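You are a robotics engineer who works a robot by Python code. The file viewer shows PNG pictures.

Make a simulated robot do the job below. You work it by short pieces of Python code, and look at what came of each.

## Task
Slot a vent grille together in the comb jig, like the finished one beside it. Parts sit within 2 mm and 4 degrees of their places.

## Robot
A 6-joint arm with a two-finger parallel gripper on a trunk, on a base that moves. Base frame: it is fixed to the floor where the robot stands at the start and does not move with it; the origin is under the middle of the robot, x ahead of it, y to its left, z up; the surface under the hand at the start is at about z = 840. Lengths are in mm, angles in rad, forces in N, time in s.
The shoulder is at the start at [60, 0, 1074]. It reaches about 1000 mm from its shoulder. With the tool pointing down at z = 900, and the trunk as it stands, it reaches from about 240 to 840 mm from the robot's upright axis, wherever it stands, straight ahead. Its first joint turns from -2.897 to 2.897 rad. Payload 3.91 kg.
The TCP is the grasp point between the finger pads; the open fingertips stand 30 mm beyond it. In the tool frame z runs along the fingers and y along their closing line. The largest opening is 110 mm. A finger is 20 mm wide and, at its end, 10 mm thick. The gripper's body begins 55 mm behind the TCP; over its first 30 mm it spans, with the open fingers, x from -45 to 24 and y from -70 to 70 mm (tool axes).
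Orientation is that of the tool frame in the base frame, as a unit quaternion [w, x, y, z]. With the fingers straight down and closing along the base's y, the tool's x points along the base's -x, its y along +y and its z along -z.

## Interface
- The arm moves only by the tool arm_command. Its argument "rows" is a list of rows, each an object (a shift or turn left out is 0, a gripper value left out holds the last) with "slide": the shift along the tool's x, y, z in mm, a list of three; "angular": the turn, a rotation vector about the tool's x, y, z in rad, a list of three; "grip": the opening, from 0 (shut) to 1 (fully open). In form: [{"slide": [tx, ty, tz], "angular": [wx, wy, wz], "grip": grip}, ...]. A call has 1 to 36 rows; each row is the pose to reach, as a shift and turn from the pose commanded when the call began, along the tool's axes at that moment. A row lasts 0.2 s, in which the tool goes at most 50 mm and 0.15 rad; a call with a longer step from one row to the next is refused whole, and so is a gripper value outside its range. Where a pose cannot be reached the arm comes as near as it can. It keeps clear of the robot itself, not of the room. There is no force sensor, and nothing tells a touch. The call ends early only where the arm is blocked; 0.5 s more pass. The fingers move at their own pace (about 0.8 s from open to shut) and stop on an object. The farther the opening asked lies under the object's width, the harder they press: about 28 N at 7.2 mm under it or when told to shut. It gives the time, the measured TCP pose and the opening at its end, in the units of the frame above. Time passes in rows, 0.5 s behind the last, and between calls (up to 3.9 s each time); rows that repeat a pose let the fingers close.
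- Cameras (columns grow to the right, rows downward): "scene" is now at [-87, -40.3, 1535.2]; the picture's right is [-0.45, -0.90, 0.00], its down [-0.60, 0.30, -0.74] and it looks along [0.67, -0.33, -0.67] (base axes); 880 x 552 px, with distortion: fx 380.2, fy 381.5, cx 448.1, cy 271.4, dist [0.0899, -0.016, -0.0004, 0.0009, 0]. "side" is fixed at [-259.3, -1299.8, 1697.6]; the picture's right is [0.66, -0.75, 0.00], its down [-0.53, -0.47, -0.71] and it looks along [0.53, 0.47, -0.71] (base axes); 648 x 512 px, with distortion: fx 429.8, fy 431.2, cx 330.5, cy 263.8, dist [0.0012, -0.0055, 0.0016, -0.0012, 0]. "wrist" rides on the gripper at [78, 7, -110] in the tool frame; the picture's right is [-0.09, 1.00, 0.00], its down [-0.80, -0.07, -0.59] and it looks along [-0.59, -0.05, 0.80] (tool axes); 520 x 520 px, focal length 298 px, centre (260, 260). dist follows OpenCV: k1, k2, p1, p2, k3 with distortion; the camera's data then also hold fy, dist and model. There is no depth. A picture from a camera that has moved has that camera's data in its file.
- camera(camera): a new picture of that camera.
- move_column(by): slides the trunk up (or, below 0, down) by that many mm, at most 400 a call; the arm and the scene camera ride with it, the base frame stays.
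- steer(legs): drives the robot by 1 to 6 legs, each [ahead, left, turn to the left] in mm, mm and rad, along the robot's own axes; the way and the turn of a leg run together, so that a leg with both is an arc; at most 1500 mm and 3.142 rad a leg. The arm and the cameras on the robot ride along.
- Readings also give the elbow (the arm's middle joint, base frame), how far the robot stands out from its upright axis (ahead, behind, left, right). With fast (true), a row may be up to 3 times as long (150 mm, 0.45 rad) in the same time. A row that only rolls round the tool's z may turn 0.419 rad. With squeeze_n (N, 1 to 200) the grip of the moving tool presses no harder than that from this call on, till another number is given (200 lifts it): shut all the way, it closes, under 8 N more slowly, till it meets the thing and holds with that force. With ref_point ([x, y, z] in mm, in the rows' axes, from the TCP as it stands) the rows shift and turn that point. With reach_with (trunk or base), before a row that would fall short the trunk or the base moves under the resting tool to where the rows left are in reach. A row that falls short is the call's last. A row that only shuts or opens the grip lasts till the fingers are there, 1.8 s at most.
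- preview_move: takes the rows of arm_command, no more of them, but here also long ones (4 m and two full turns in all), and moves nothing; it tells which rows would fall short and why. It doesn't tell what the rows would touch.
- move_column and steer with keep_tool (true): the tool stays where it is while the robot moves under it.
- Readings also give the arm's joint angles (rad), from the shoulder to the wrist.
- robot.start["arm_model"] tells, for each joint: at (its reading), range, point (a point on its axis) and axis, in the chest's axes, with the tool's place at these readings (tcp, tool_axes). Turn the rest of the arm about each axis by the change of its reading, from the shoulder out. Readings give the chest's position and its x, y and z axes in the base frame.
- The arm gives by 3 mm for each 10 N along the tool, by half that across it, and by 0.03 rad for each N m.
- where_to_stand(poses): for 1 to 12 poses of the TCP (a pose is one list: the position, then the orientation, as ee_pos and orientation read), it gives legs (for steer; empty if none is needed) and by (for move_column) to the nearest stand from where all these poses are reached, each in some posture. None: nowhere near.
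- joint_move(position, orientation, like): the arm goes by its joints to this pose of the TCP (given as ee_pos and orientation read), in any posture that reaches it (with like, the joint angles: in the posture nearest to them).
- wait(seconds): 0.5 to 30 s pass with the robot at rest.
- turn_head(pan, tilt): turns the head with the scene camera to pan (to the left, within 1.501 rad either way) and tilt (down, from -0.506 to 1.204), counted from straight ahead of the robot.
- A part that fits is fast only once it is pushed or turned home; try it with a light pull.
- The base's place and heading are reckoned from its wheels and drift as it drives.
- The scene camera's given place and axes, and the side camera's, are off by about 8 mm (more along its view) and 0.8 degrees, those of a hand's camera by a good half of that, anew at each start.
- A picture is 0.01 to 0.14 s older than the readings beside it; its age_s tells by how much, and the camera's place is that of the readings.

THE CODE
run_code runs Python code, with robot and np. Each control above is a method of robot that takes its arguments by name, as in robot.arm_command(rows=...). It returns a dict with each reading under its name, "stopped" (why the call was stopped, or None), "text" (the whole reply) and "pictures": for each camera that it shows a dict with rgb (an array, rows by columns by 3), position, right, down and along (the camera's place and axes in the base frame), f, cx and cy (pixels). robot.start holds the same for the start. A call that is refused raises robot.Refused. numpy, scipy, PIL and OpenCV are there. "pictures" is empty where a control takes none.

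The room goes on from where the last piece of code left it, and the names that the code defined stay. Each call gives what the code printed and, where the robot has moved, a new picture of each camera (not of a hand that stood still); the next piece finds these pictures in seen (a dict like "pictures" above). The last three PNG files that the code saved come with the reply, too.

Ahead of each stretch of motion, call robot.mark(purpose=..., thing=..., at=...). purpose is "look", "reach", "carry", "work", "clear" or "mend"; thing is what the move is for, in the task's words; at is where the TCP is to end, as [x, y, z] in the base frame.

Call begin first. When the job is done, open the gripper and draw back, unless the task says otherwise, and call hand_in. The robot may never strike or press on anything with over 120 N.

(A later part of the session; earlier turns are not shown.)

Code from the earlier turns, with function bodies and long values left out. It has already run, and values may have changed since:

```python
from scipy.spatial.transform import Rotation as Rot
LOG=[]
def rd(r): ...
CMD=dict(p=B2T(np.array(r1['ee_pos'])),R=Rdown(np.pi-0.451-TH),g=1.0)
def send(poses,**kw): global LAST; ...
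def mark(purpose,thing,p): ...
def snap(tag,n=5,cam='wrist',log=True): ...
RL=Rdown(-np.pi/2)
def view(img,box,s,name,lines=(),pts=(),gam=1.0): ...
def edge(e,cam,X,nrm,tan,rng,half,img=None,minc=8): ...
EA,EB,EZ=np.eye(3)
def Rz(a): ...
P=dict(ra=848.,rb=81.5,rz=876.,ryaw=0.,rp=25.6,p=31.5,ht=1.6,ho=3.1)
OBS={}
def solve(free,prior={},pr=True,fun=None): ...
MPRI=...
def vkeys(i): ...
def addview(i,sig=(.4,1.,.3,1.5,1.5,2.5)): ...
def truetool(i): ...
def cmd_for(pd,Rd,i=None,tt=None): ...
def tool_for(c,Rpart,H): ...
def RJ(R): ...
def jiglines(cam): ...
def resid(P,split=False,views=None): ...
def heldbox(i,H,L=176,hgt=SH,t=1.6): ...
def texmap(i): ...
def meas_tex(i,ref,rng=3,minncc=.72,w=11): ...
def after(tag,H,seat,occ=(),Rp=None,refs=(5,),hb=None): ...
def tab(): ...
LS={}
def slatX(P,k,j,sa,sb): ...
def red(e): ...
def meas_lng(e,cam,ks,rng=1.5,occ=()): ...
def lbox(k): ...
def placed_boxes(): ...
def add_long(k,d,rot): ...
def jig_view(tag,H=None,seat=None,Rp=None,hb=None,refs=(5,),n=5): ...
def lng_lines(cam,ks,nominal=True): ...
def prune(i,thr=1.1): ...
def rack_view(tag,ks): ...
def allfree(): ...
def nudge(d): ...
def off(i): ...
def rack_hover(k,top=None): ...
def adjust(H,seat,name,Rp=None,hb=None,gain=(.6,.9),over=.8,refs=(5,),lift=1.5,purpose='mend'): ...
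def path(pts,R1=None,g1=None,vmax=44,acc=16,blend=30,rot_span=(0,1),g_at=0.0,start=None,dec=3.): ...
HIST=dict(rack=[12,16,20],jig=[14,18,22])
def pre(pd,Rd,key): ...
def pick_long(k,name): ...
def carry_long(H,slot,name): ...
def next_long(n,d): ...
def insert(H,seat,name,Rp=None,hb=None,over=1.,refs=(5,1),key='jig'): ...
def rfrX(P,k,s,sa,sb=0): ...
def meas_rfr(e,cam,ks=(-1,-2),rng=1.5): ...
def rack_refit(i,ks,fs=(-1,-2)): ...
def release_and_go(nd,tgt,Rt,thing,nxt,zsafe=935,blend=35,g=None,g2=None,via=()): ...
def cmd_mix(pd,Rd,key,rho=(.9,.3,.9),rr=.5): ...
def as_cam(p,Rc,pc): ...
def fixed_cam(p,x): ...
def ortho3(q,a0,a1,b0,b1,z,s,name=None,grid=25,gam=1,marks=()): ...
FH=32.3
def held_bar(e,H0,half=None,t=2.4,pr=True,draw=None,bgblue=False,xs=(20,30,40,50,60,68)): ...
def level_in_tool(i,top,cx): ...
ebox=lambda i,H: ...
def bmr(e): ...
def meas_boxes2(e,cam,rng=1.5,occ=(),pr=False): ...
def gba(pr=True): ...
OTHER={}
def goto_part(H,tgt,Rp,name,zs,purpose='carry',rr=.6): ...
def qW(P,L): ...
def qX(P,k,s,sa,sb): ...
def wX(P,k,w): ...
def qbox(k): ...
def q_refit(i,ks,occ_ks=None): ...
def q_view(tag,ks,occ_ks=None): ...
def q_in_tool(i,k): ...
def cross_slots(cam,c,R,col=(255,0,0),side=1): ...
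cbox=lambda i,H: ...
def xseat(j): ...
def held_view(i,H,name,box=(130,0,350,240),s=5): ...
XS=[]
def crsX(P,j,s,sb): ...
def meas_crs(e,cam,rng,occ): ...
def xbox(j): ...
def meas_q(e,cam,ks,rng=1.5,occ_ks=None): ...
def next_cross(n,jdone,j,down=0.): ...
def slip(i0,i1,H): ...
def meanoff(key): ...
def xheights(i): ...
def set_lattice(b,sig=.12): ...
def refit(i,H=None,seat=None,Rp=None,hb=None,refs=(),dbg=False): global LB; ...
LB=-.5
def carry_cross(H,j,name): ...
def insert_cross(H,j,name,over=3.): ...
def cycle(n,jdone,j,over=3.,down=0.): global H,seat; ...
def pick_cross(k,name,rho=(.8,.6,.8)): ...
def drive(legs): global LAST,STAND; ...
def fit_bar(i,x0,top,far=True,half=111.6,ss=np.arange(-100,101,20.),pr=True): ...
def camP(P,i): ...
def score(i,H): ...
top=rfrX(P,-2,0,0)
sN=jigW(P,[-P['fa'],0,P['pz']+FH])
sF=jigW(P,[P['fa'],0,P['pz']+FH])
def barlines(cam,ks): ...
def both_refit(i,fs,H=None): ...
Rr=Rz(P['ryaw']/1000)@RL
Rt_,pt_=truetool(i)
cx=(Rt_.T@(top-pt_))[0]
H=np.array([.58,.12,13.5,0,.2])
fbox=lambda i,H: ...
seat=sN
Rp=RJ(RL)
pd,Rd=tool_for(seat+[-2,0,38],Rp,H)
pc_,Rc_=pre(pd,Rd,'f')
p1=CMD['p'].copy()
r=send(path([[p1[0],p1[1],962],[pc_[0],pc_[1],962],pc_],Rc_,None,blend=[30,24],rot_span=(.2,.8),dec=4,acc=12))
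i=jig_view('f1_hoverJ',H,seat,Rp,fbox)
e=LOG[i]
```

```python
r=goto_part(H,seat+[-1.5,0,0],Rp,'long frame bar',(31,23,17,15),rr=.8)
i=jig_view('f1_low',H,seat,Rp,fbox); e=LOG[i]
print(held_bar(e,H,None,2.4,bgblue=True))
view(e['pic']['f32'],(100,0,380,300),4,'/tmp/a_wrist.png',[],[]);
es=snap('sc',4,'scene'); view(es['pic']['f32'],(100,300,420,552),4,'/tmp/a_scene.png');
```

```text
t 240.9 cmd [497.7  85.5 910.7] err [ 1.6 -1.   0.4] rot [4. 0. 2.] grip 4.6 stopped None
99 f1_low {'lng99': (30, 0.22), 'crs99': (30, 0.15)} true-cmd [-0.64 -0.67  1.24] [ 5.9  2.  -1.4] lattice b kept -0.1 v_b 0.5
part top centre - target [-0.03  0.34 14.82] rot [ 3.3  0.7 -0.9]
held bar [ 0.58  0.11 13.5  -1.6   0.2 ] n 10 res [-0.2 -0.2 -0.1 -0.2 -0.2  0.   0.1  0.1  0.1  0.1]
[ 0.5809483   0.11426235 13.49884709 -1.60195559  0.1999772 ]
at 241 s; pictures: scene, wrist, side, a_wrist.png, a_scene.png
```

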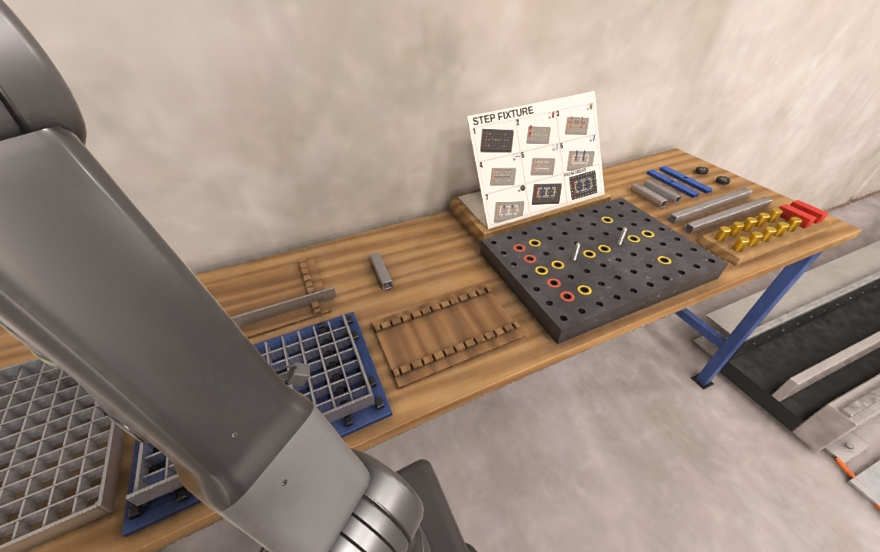

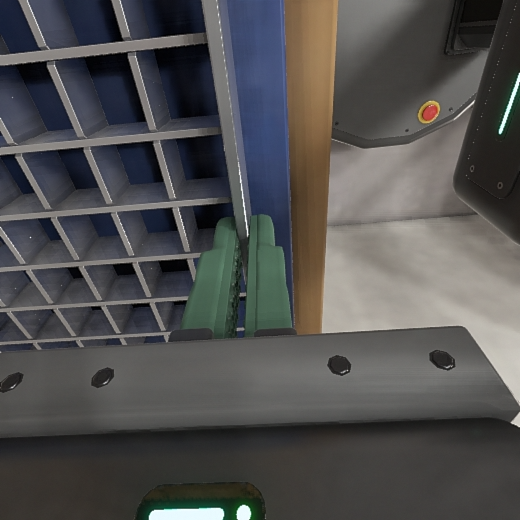

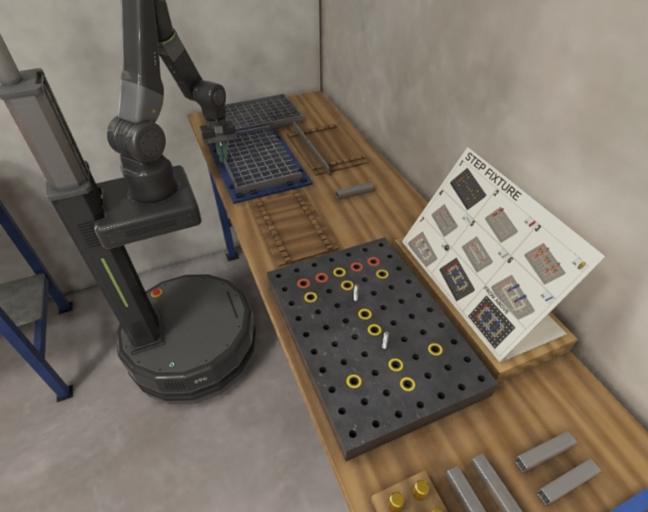

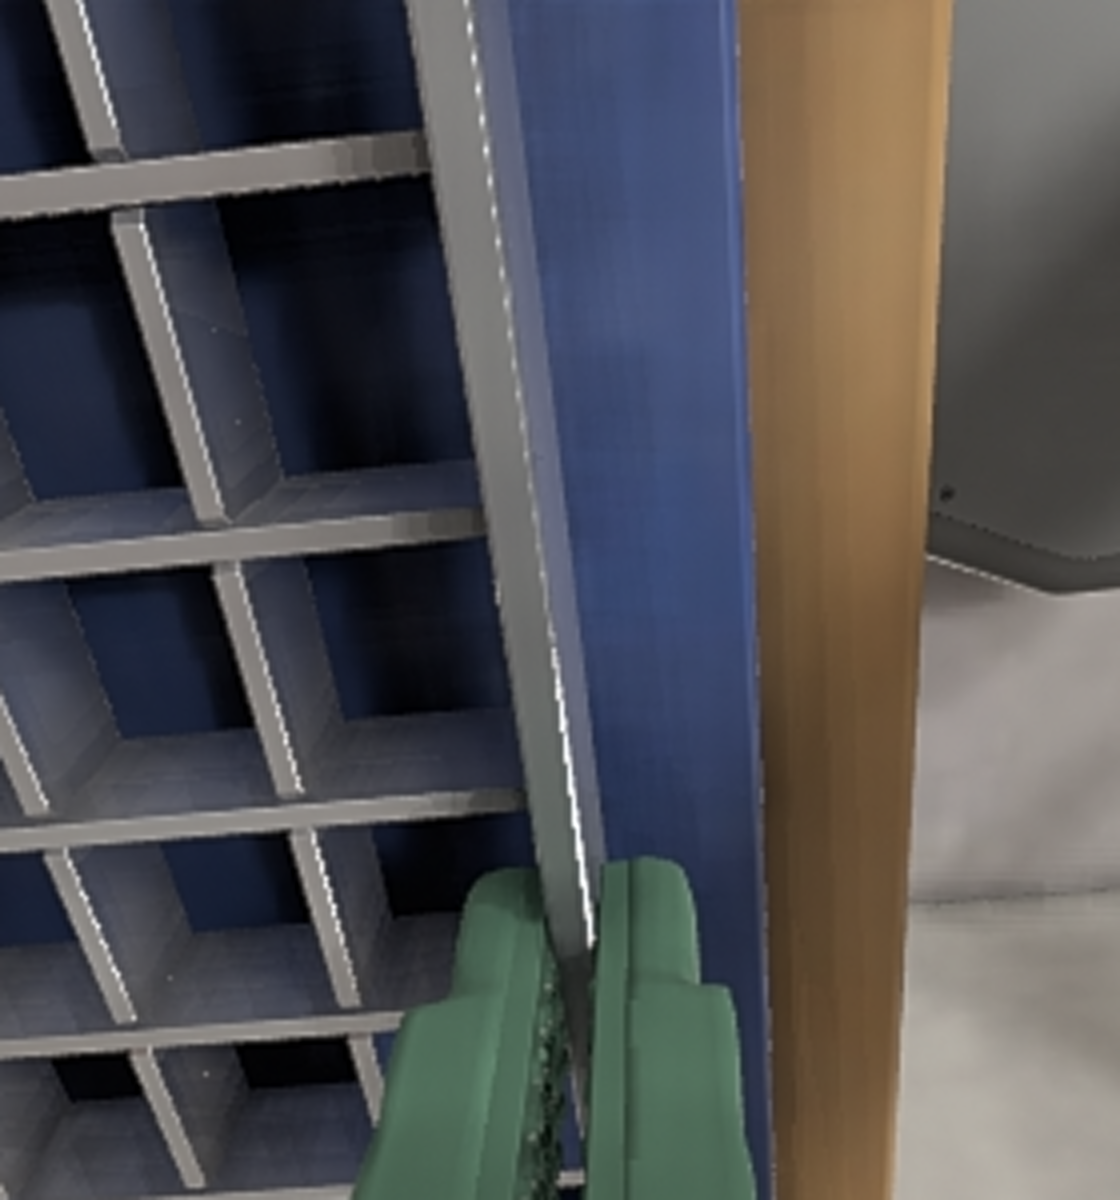

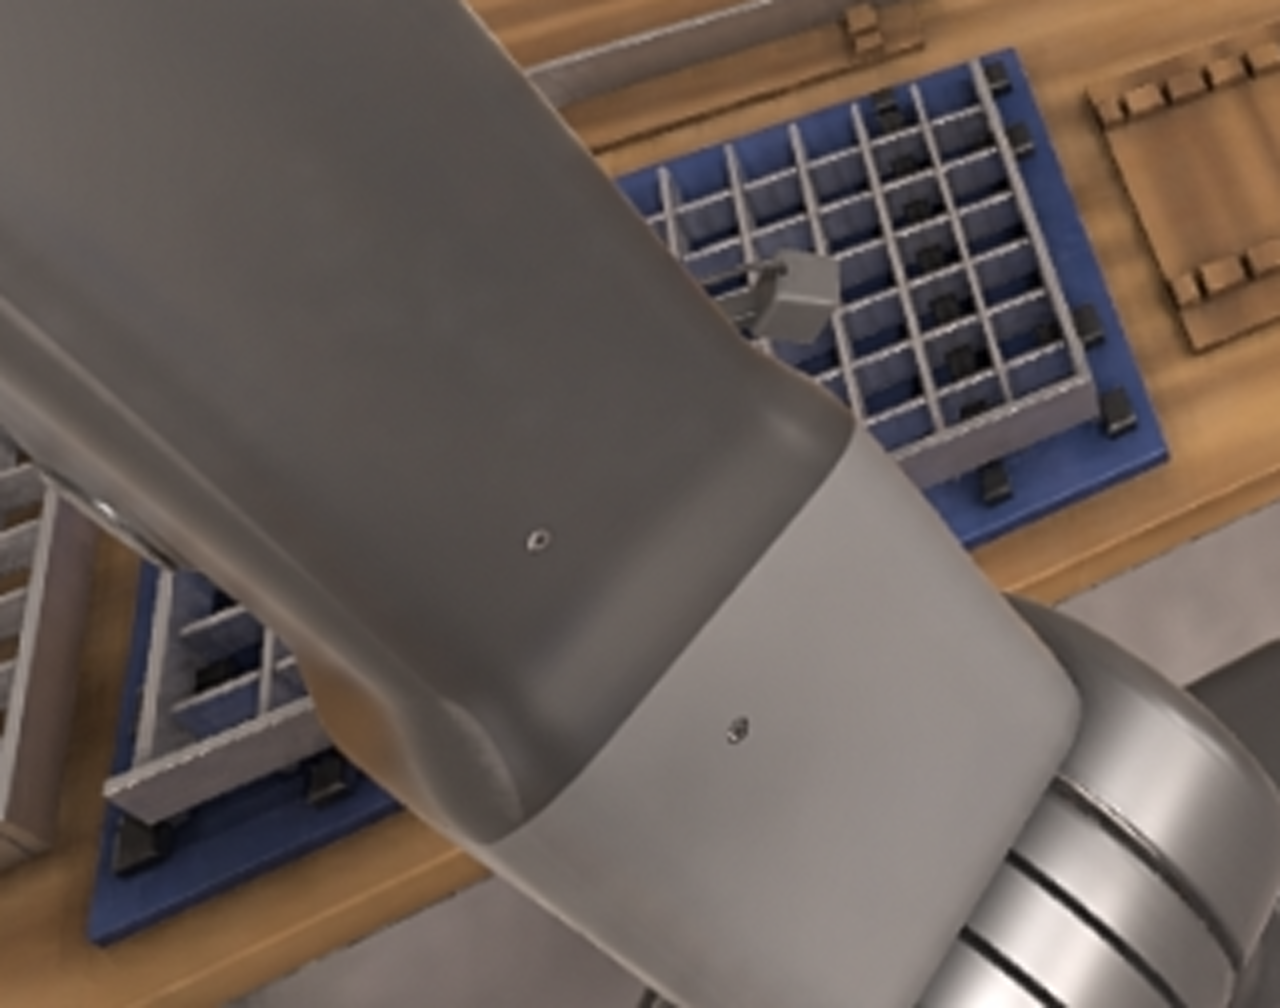

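```python
r=goto_part(H,seat+[-.1,0,0],Rp,'long frame bar',(11.5,8.5,5,1,-1.5,-2.2),rr=.5)
i=jig_view('f1_seat',H,seat,Rp,fbox); e=LOG[i]
print(held_bar(e,H,None,2.4,bgblue=True))
view(e['pic']['f32'],(100,0,380,300),4,'/tmp/a_wrist.png',[],[]);
es=snap('sc',4,'scene'); view(es['pic']['f32'],(100,300,420,552),4,'/tmp/a_scene.png');
```

```text
t 242.3 cmd [497.6  85.2 893.7] err [ 0.6 -0.9  3. ] rot [ 6. -4. -0.] grip 4.6 stopped None
100 f1_seat {'lng100': (21, 0.23), 'crs100': (25, 0.18)} true-cmd [-0.37 -0.99  2.97] [ 4.5  0.5 -0.8] lattice b kept -0.1 v_b 1.0
part top centre - target [ 0.18 -0.32 -0.47] rot [ 0.3 -1.1  0.2]
held bar [ 0.58  0.13 13.5  -2.92  0.2 ] n 10 res [-0.2 -0.3 -0.3 -0.2  0.  -0.1 -0.1 -0.   0.   0.1]
[ 0.57696079  0.1305158  13.49699564 -2.91689134  0.19986115]
at 242 s; pictures: scene, wrist, side, a_wrist.png, a_scene.png
```

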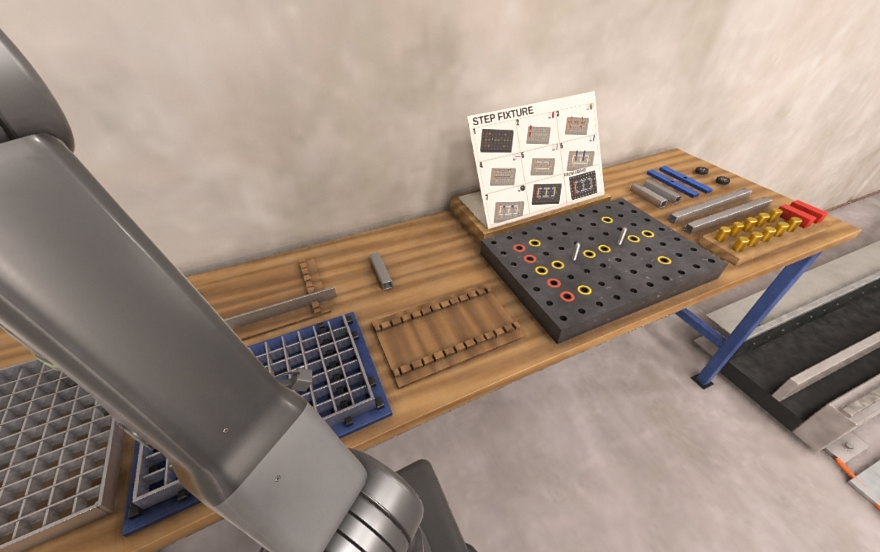

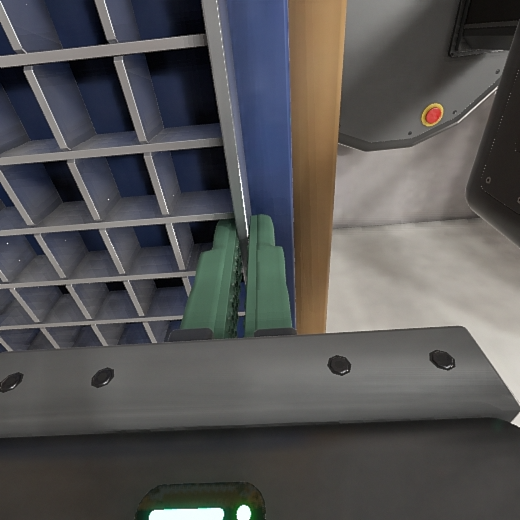

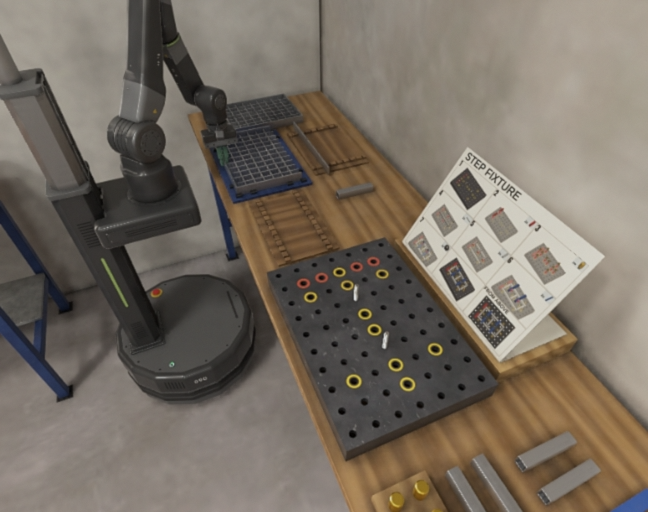

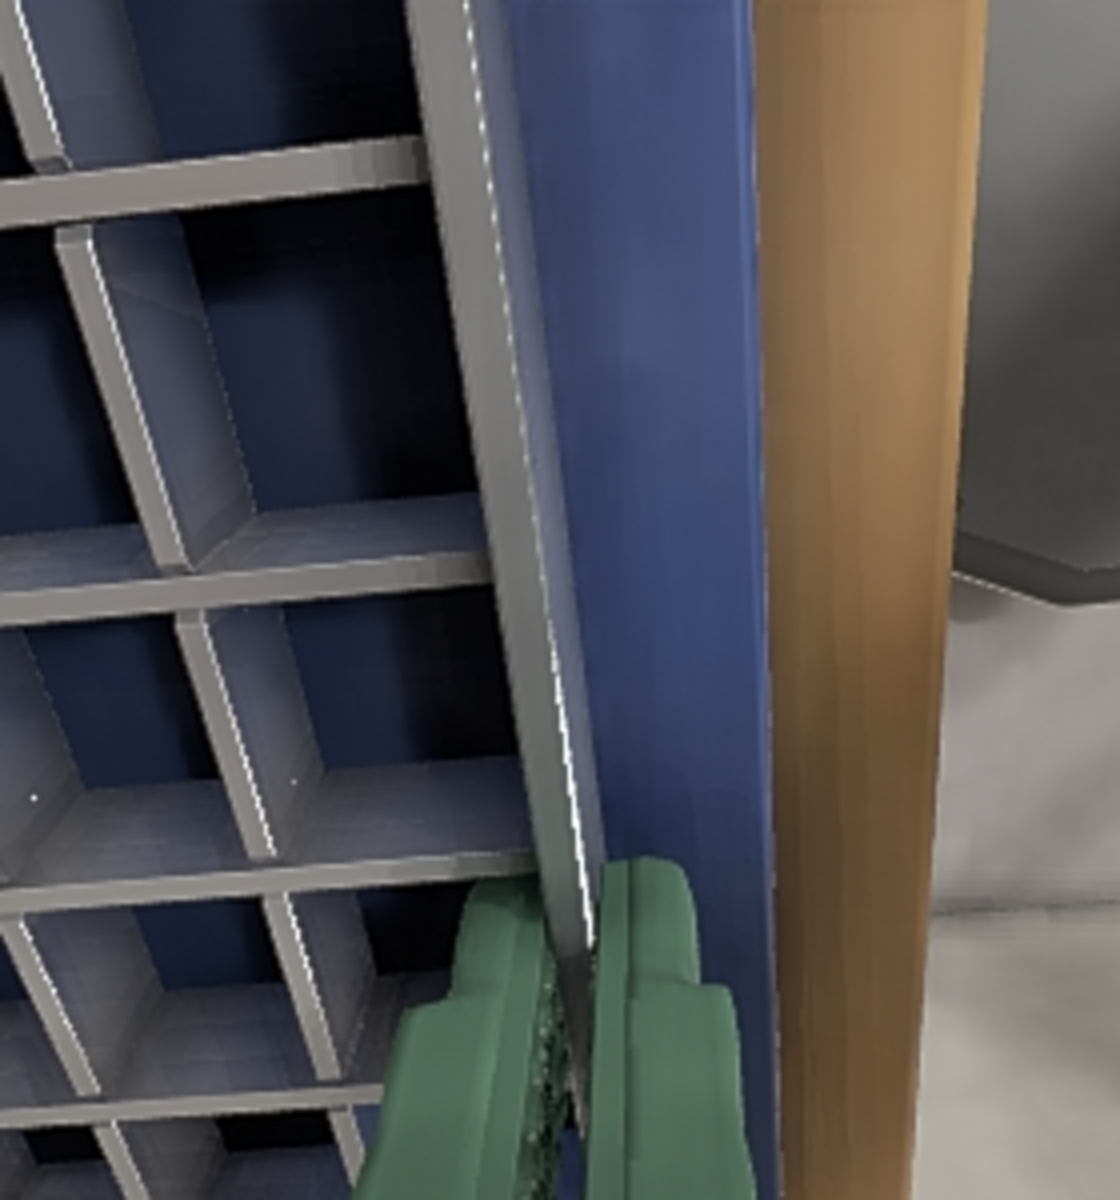

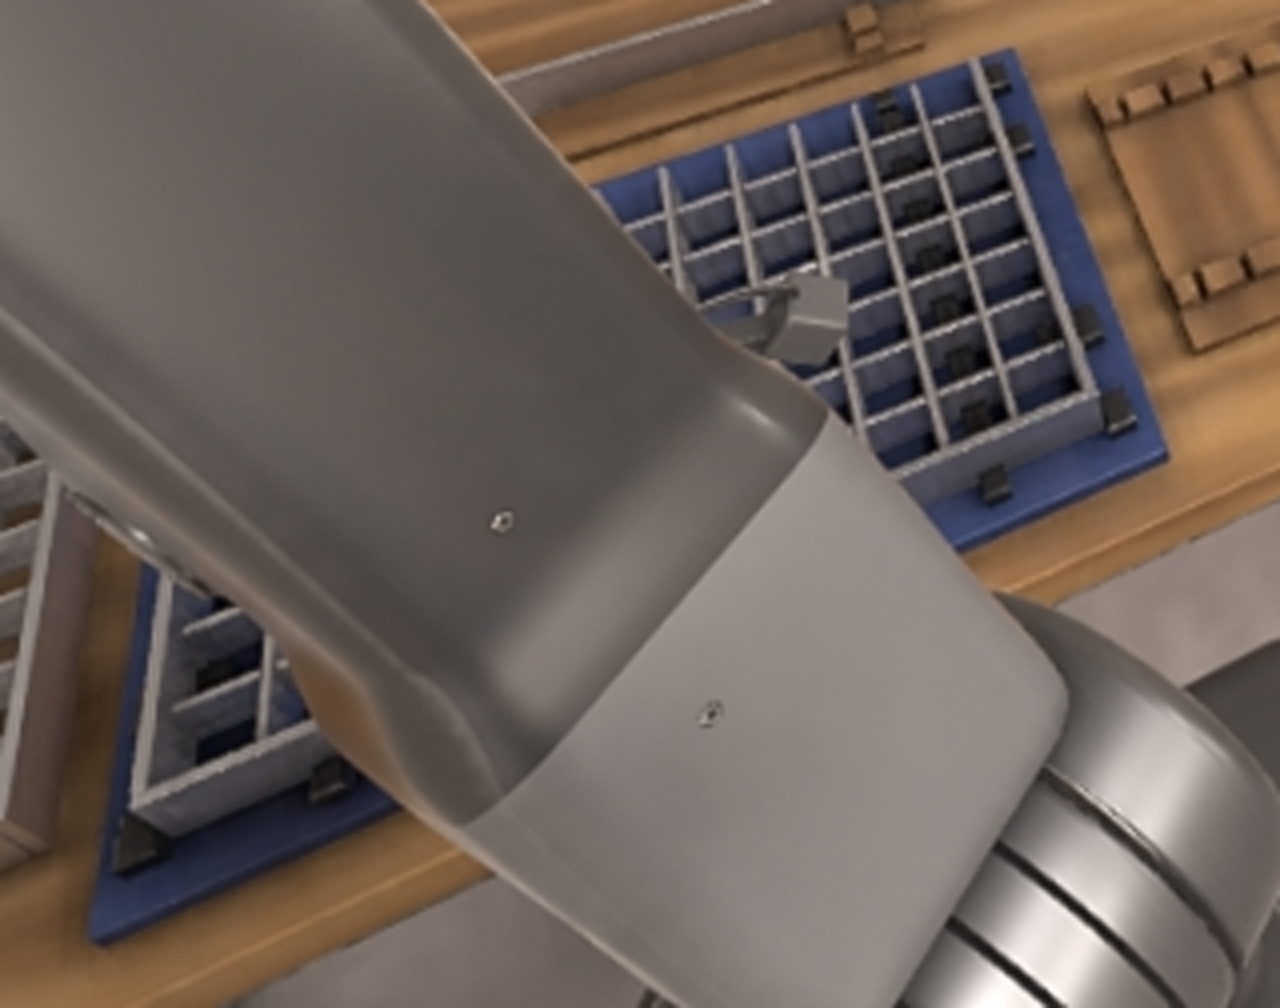

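```python
OTHER['F1']=fbox(i,H); HIST['f']=[96,97,98,99]
top=rfrX(P,-1,0,0); HIST['fr']=[96,97]
tgt,Rt=pre(top+[0,0,41],Rr,'fr')
p1=CMD['p'].copy(); mark('clear','long frame bar',p1+[0,0,45])
r=send([(p1+[0,0,1],CMD['R'],15/110)])
mark('reach','long frame bar',top+[0,0,13.5])
r=send(path([[p1[0],p1[1],948],[tgt[0],tgt[1],946],tgt],Rt,None,blend=[26,35],rot_span=(.14,.88),dec=4)); assert not r['stopped']
e=snap('f2_hover'); i=len(LOG)-1
both_refit(i,(-1,)); print(truetool(i)[1]-top)
view(e['pic']['f32'],(0,0,520,350),3,'/tmp/a_wrist.png',barlines(camP(P,i),(-1,)),np.vstack([OBS[i][k][:,-4:-2] for k in OBS[i]]));
```

```text
t 243.8 cmd [497.6  85.2 894.7] err [ 0.5 -0.4  1.9] rot [ 3. -5. -0.] grip 15.1 stopped None
t 247.4 cmd [821.9  84.2 919.7] err [ 1.2 -1.2  3.4] rot [-1. -4.  1.] grip 15.1 stopped None
101 f2_hover {'lng101': (8, 0.12), 'rfr101': (8, 0.4), 'crs101': (14, 0.25)} true-cmd [-0.84 -1.82  1.81] [0.1 0.3 1.4] v [0.4, 1.1, -0.1, 0.1, 0.1, 1.3]
[-0.16894207 -0.41412741 41.73171293]
at 247 s; pictures: scene, wrist, side, a_wrist.png
```

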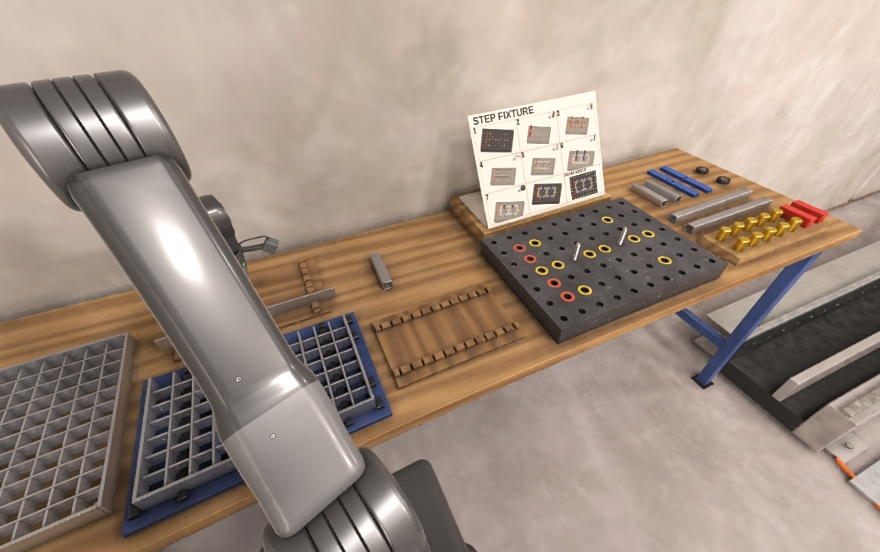

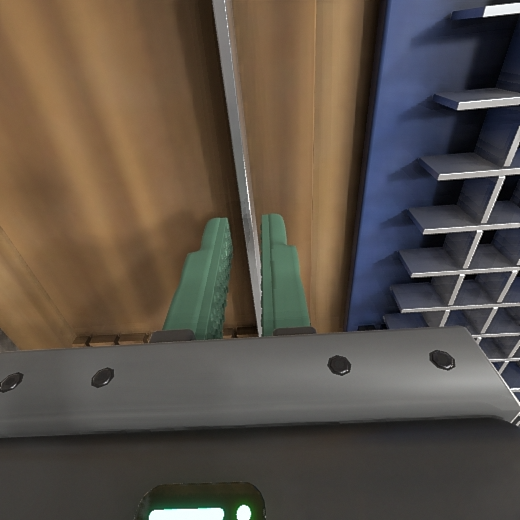

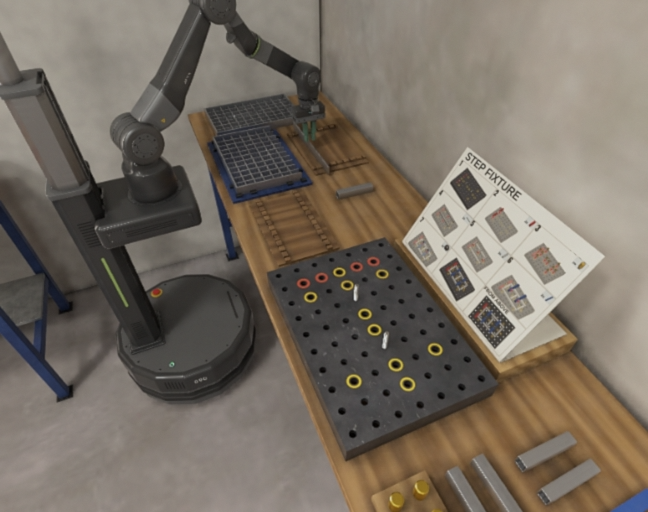

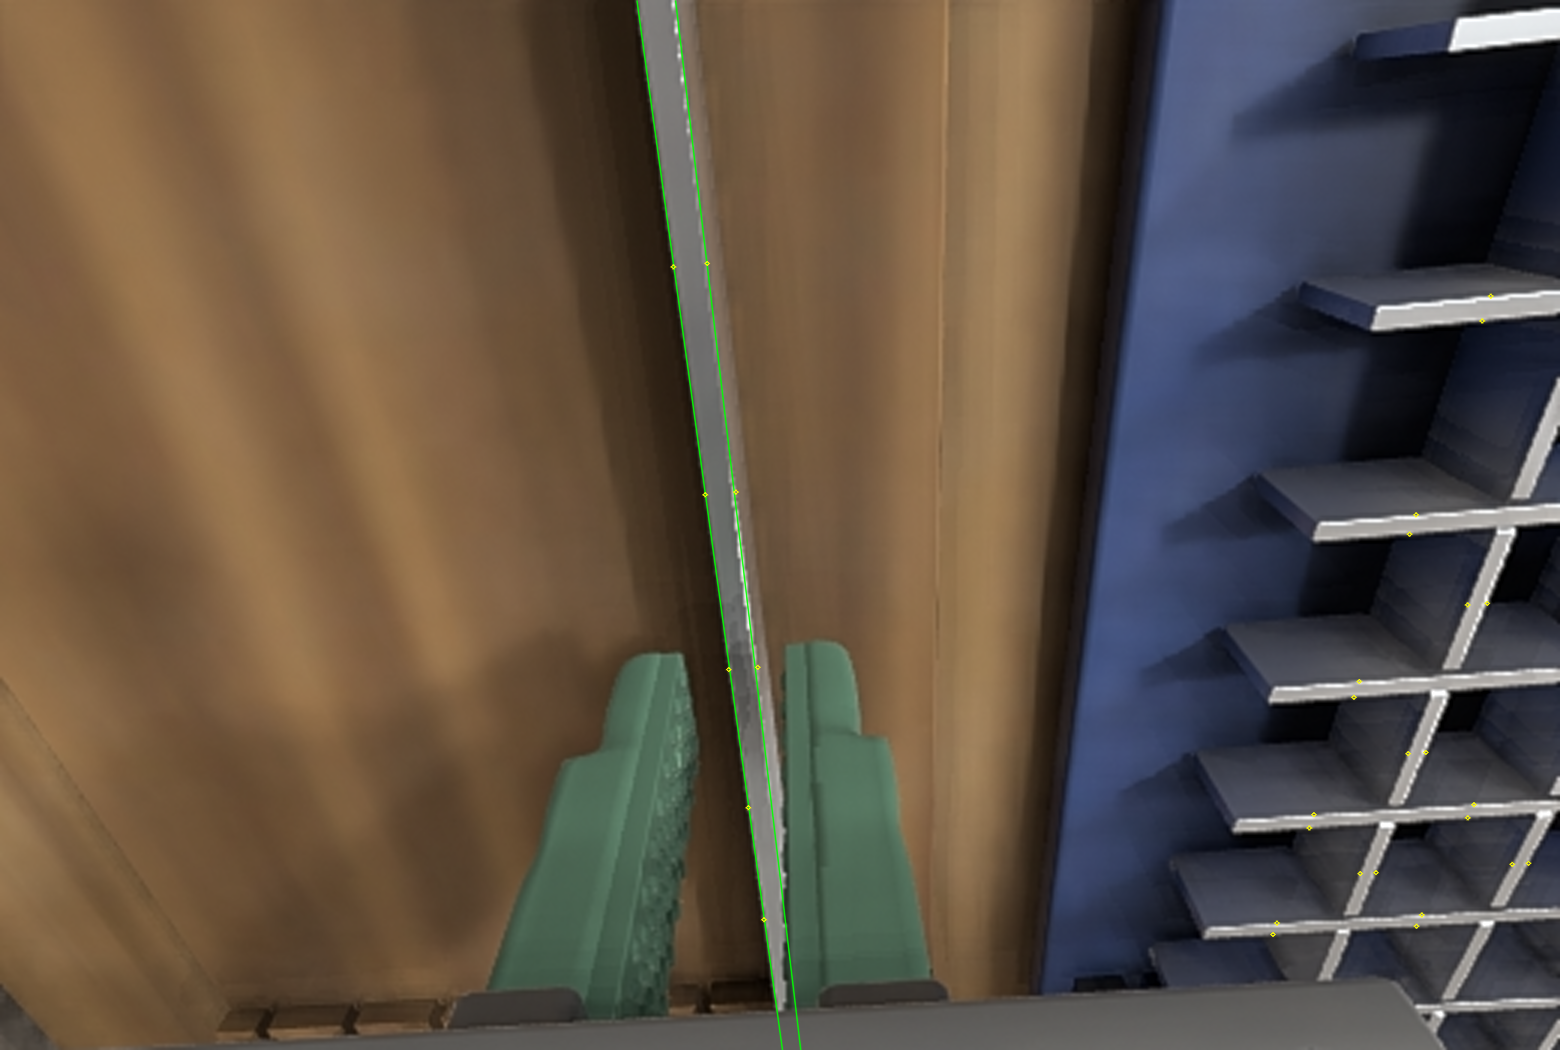

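```python
pc_,Rc_=cmd_for(top+[0,-.2,13],Rr)
Rc_=Rot.from_rotvec(.6*Rot.from_matrix(Rc_@CMD['R'].T).as_rotvec()).as_matrix()@CMD['R']
mark('reach','long frame bar',pc_)
r=send([(pc_+[0,0,16],Rc_,None),(pc_+[0,0,6],Rc_,None),(pc_+[0,0,1],Rc_,None),(pc_,Rc_,None),(pc_,Rc_,0.),(pc_,Rc_,0.)]); assert not r['stopped']
e=snap('f2_grip'); i=len(LOG)-1; iG=i
both_refit(i,(-1,)); Rt_,pt_=truetool(i); print(pt_-top,1000*Rot.from_matrix(Rt_@Rr.T).as_rotvec())
cx=(Rt_.T@(top-pt_))[0]
H=level_in_tool(i,top[2],cx); print(H)
print(held_bar(e,H,None,2.4))
view(e['pic']['f32'],(0,0,520,350),3,'/tmp/a_wrist.png',barlines(camP(P,i),(-1,)),np.vstack([OBS[i][k][:,-4:-2] for k in OBS[i]]));
```

```text
t 249.2 cmd [822.1  84.4 890.9] err [ 1.4  0.3 -0. ] rot [-1. -5.  3.] grip 4.4 stopped None
102 f2_grip {'lng102': (1, 0.13), 'rfr102': (4, 0.34), 'crs102': (4, 0.25)} true-cmd [-0.85 -2.26  0.95] [ 0.1 -0.1  0.3] v [0.1, -0.0, 0.4, -0.1, 0.2, 0.3]
[-0.00733652 -0.64134137 12.13792772] [-0.07260047 -0.98881052 -0.97084031]
[-0.64220399  0.15       12.13788338  0.          0.06903962]
held bar [-0.63  0.12 12.14 -2.78  0.07] n 10 res [-0.2 -0.2 -0.2 -0.3 -0.1  0.1  0.  -0.   0.1  0.1]
[-0.63275848  0.11581329 12.13607946 -2.7813441   0.0689777 ]
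at 249 s; pictures: scene, wrist, side, a_wrist.png
```

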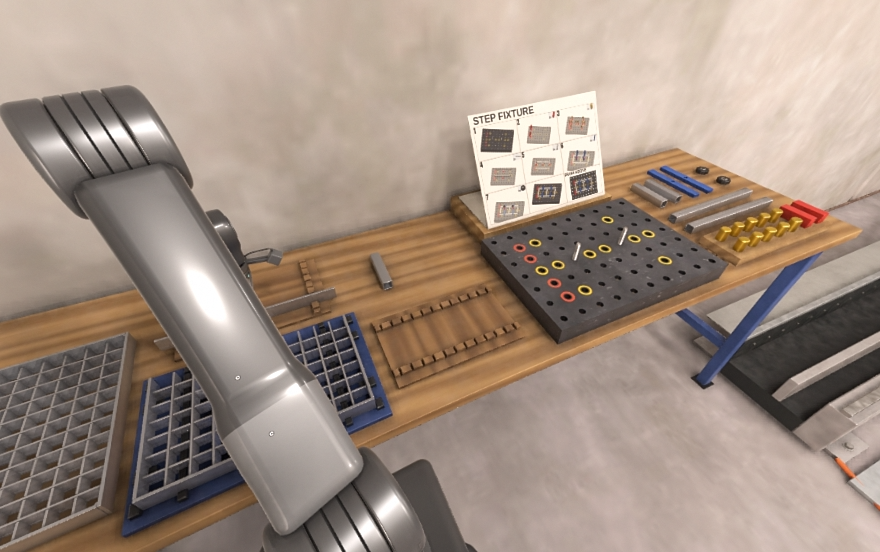

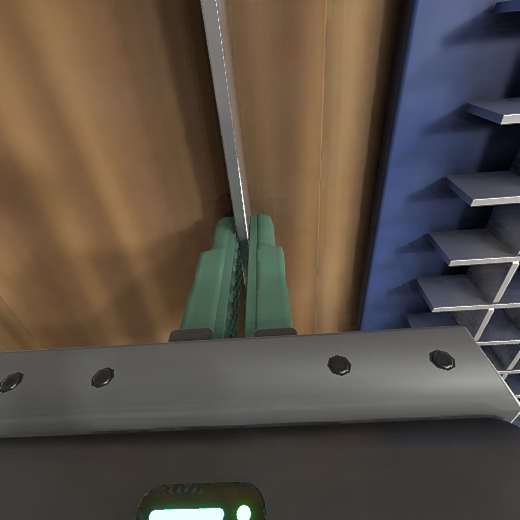

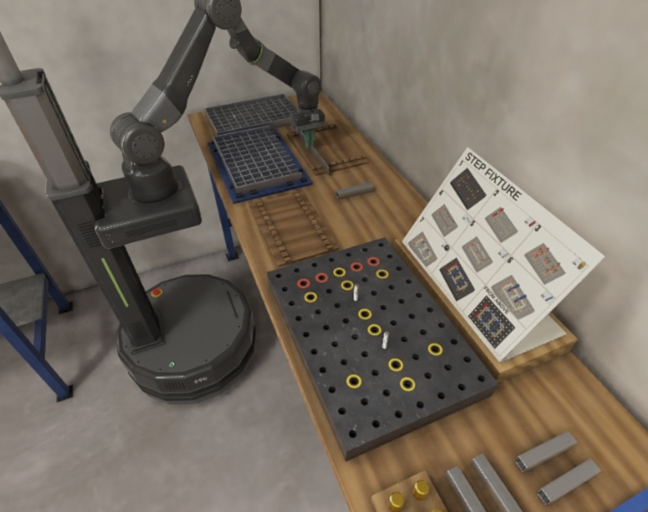

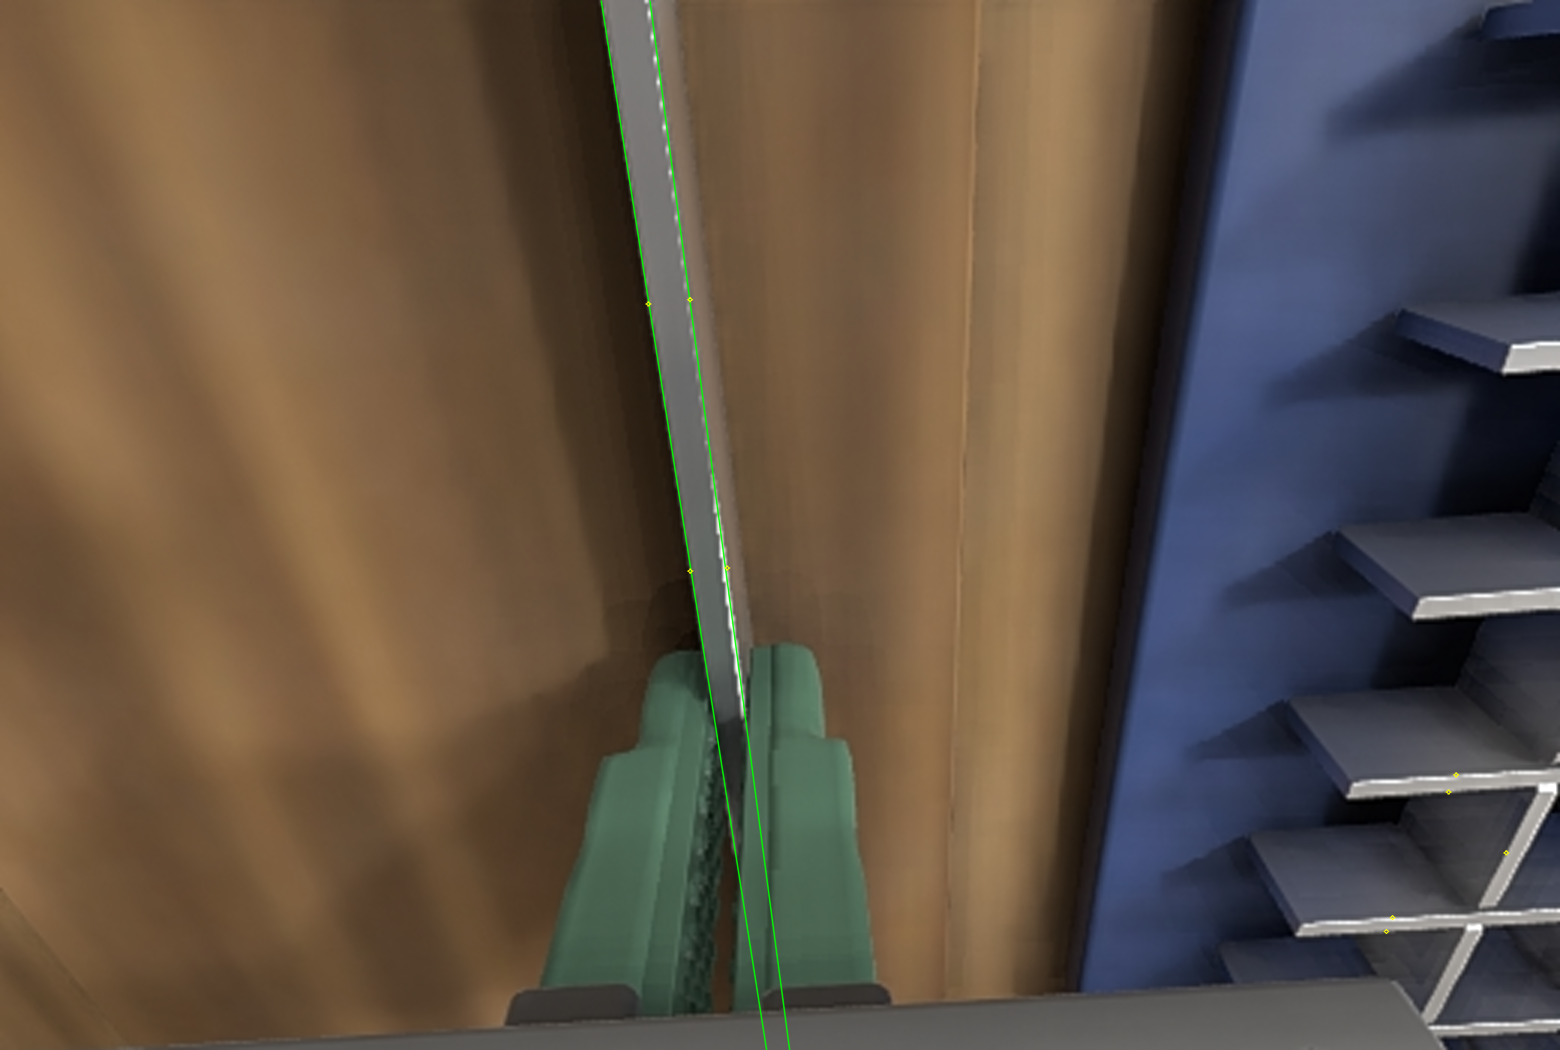

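```python
def tips(i,ss=(107.,101.),half=2.5):
    e=LOG[i]; cam=camP(P,i); O=[]
    for j in XS:
        for s in ss:
            for sb in(-1,1):
                m=edge(e,cam,crsX(P,j,s,sb),sb*EB,EA,1.2,half,img=red(e),minc=5)
                if m: O.append((j,s,sb,*m[0],*m[1]))
    return np.array(O).reshape(-1,7)
for k,tp in((97,rfrX(P,-2,0,0)),(102,top)):
    OBS[k]['crs']=np.vstack([OBS[k]['crs'],tips(k)]); fun=lambda Q:resid(Q,views=[k]); solve(vkeys(k),MPRI,False,fun=fun); prune(k); solve(vkeys(k),MPRI,False,fun=fun)
    print(k,{q:(len(v),round(float(np.sqrt(np.mean((v*.4)**2))),2)) for q,v in resid(P,True,[k]).items()},truetool(k)[1]-tp,[round(float(P[q]),1) for q in vkeys(k)])
Rt_,pt_=truetool(102); H=level_in_tool(102,top[2],(Rt_.T@(top-pt_))[0]); H[1]=.12; print(H)
```

```text
97 {'lng97': (6, 0.27), 'rfr97': (5, 0.41), 'crs97': (30, 0.32)} [-0.29245957  0.84314216 13.35468639] [-2.1, 0.7, -1.1, -1.2, -0.7, 2.0]
102 {'lng102': (1, 0.34), 'rfr102': (4, 0.36), 'crs102': (16, 0.23)} [-0.05005992 -0.30553018 11.96357547] [0.1, 0.3, 0.2, -0.5, 0.2, 1.2]
[-0.31215516  0.12       11.96340674  0.          0.54053557]
at 249 s; pictures: none, as the robot has not moved
```

```python
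H=np.array([-.4,.12,12.0,0,.4]); seat=sF; HIST['f']=[96,97,98,101,102]
pd,Rd=tool_for(seat+[3.2,0,38],Rp,H); pc_,Rc_=pre(pd,Rd,'f')
p1=CMD['p'].copy(); mark('carry','long frame bar',pc_-[3.2,0,38])
r=send(path([[p1[0],p1[1],948],[pc_[0]+4,pc_[1],948],pc_],Rc_,None,blend=[30,14],rot_span=(.25,.8),dec=4,acc=12)); assert not r['stopped']
i=jig_view('f2_hoverJ',H,seat,Rp,fbox); e=LOG[i]
print(held_bar(e,H,None,2.4,bgblue=True))
view(e['pic']['f32'],(0,0,520,350),3,'/tmp/a_wrist.png',jiglines(camP(P,i)),np.vstack([OBS[i][k][:,-4:-2] for k in OBS[i]]));
```

```text
t 251.1 cmd [730.   84.4 932.4] err [ 0.8 -2.   1.4] rot [ 1. -4.  2.] grip 4.4 stopped None
103 f2_hoverJ {'lng103': (39, 0.22), 'crs103': (46, 0.28)} true-cmd [-1.27 -2.58  2.58] [-1.8  2.5  2.5] lattice b kept -0.1 v_b 1.3
part top centre - target [ 2.76 -0.91 39.4 ] rot [-2.4  1.7  1.4]
held bar [-0.4   0.14 12.   -1.65  0.4 ] n 10 res [-0.3 -0.2 -0.  -0.2 -0.1 -0.1 -0.   0.   0.1  0.1]
[-0.40262247  0.13653889 11.99834245 -1.65145871  0.39993774]
at 251 s; pictures: scene, wrist, side, a_wrist.png
```

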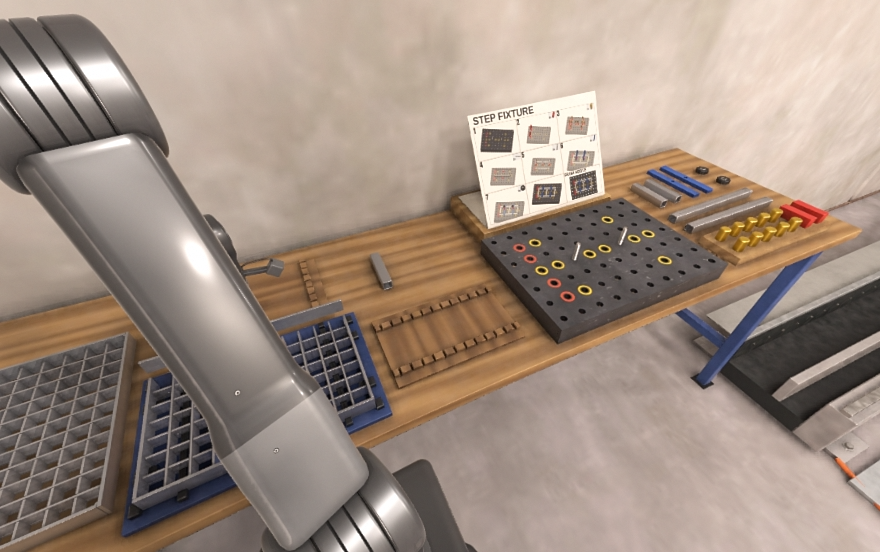

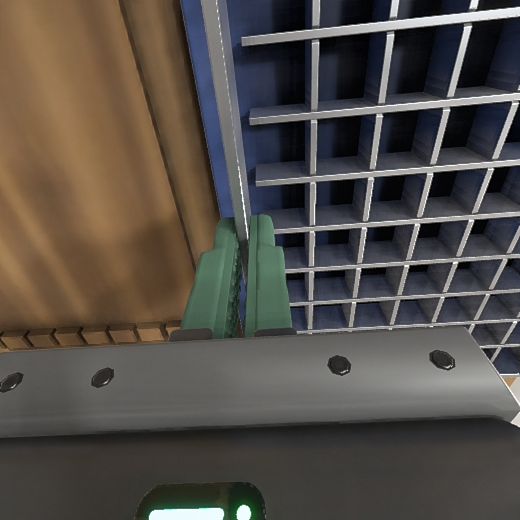

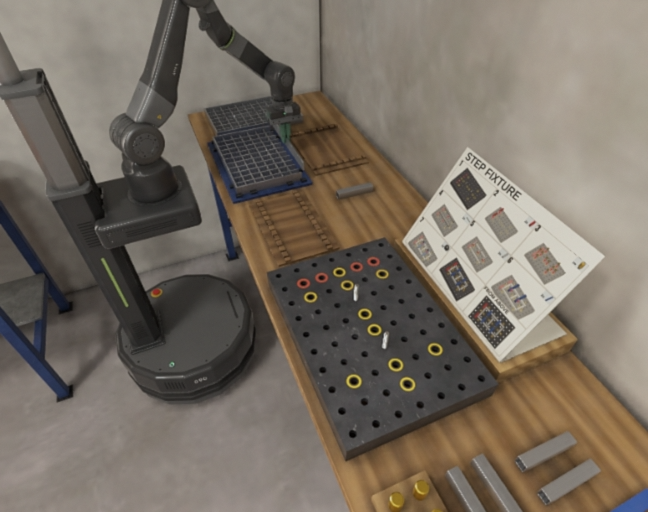

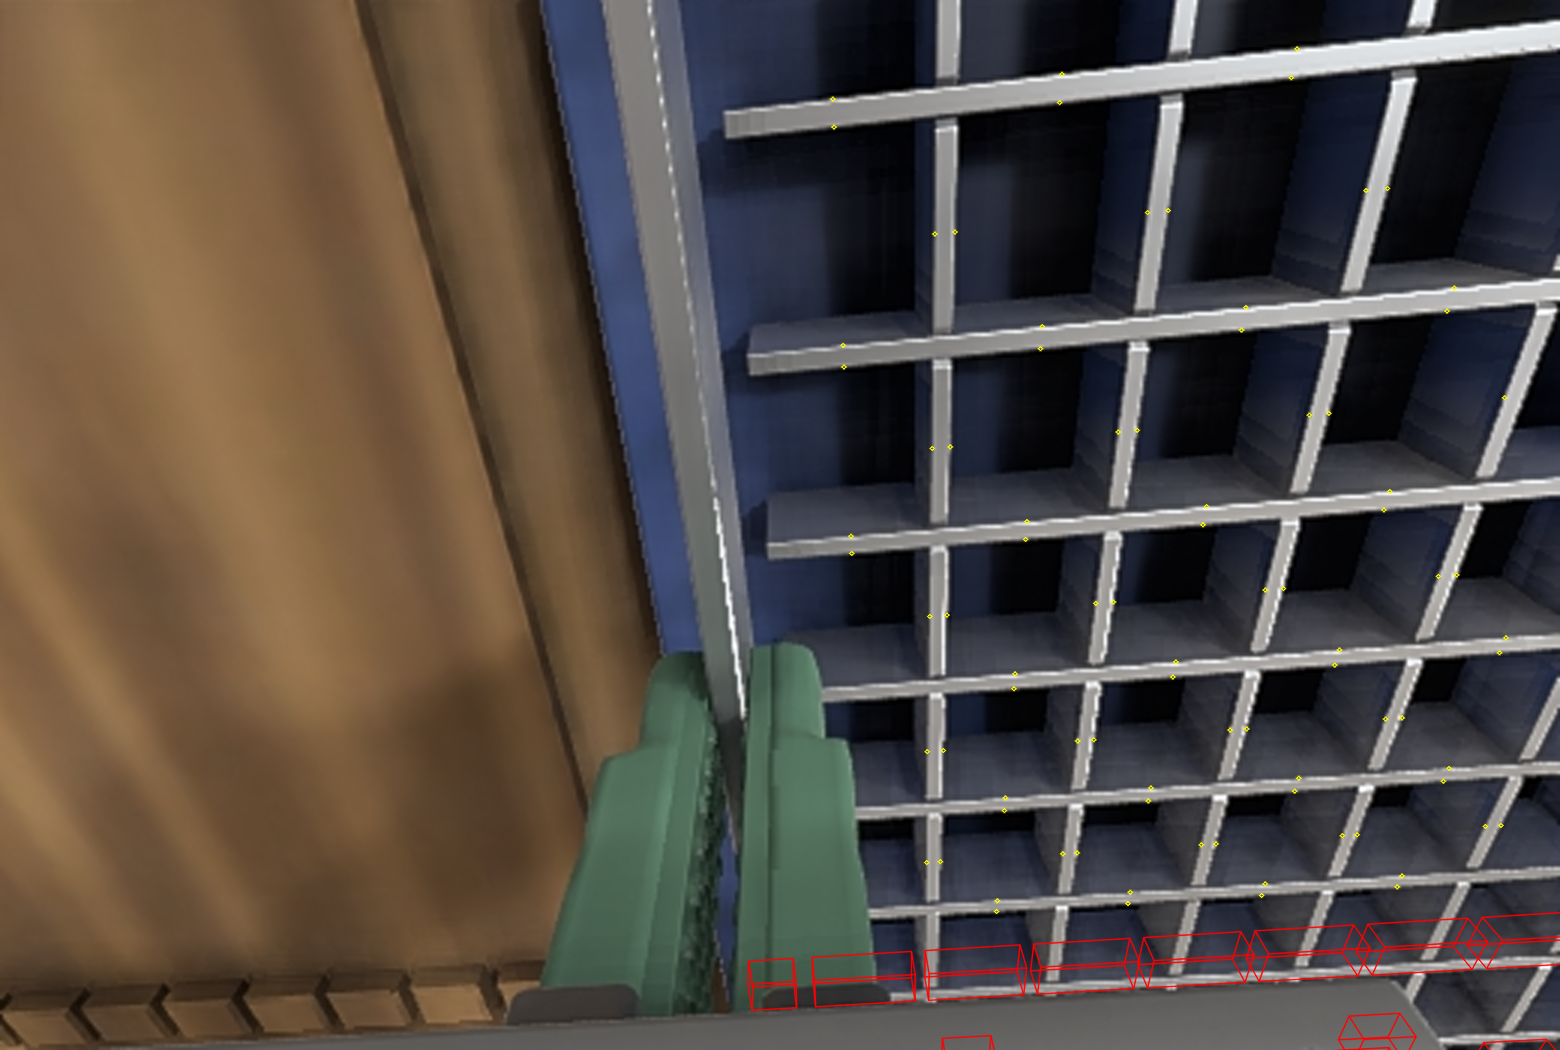

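```python
r=goto_part(H,seat+[1.6,-.2,0],Rp,'long frame bar',(31,23,17,15),rr=.7)
i=jig_view('f2_low',H,seat,Rp,fbox); e=LOG[i]
print(held_bar(e,H,None,2.4,bgblue=True))
view(e['pic']['f32'],(100,0,380,300),4,'/tmp/a_wrist.png',[],[]);
es=snap('sc',4,'scene'); view(es['pic']['f32'],(100,280,420,552),4,'/tmp/a_scene.png');
```

```text
t 252.2 cmd [728.8  85.1 908. ] err [ 1.5 -2.4  1.5] rot [-1. -2.  3.] grip 4.4 stopped None
104 f2_low {'lng104': (34, 0.27), 'crs104': (31, 0.29)} true-cmd [-1.4  -2.11  1.39] [-2.3  2.7  3.6] lattice b kept -0.1 v_b 0.6
part top centre - target [ 1.47  0.25 13.82] rot [-1.2  0.7  1.6]
held bar [-0.4   0.13 12.   -1.62  0.4 ] n 10 res [-0.2 -0.2 -0.2 -0.2 -0.1 -0.1 -0.  -0.  -0.   0. ]
[-0.40135662  0.12846861 11.99657512 -1.61720597  0.39984159]
at 252 s; pictures: scene, wrist, side, a_wrist.png, a_scene.png
```

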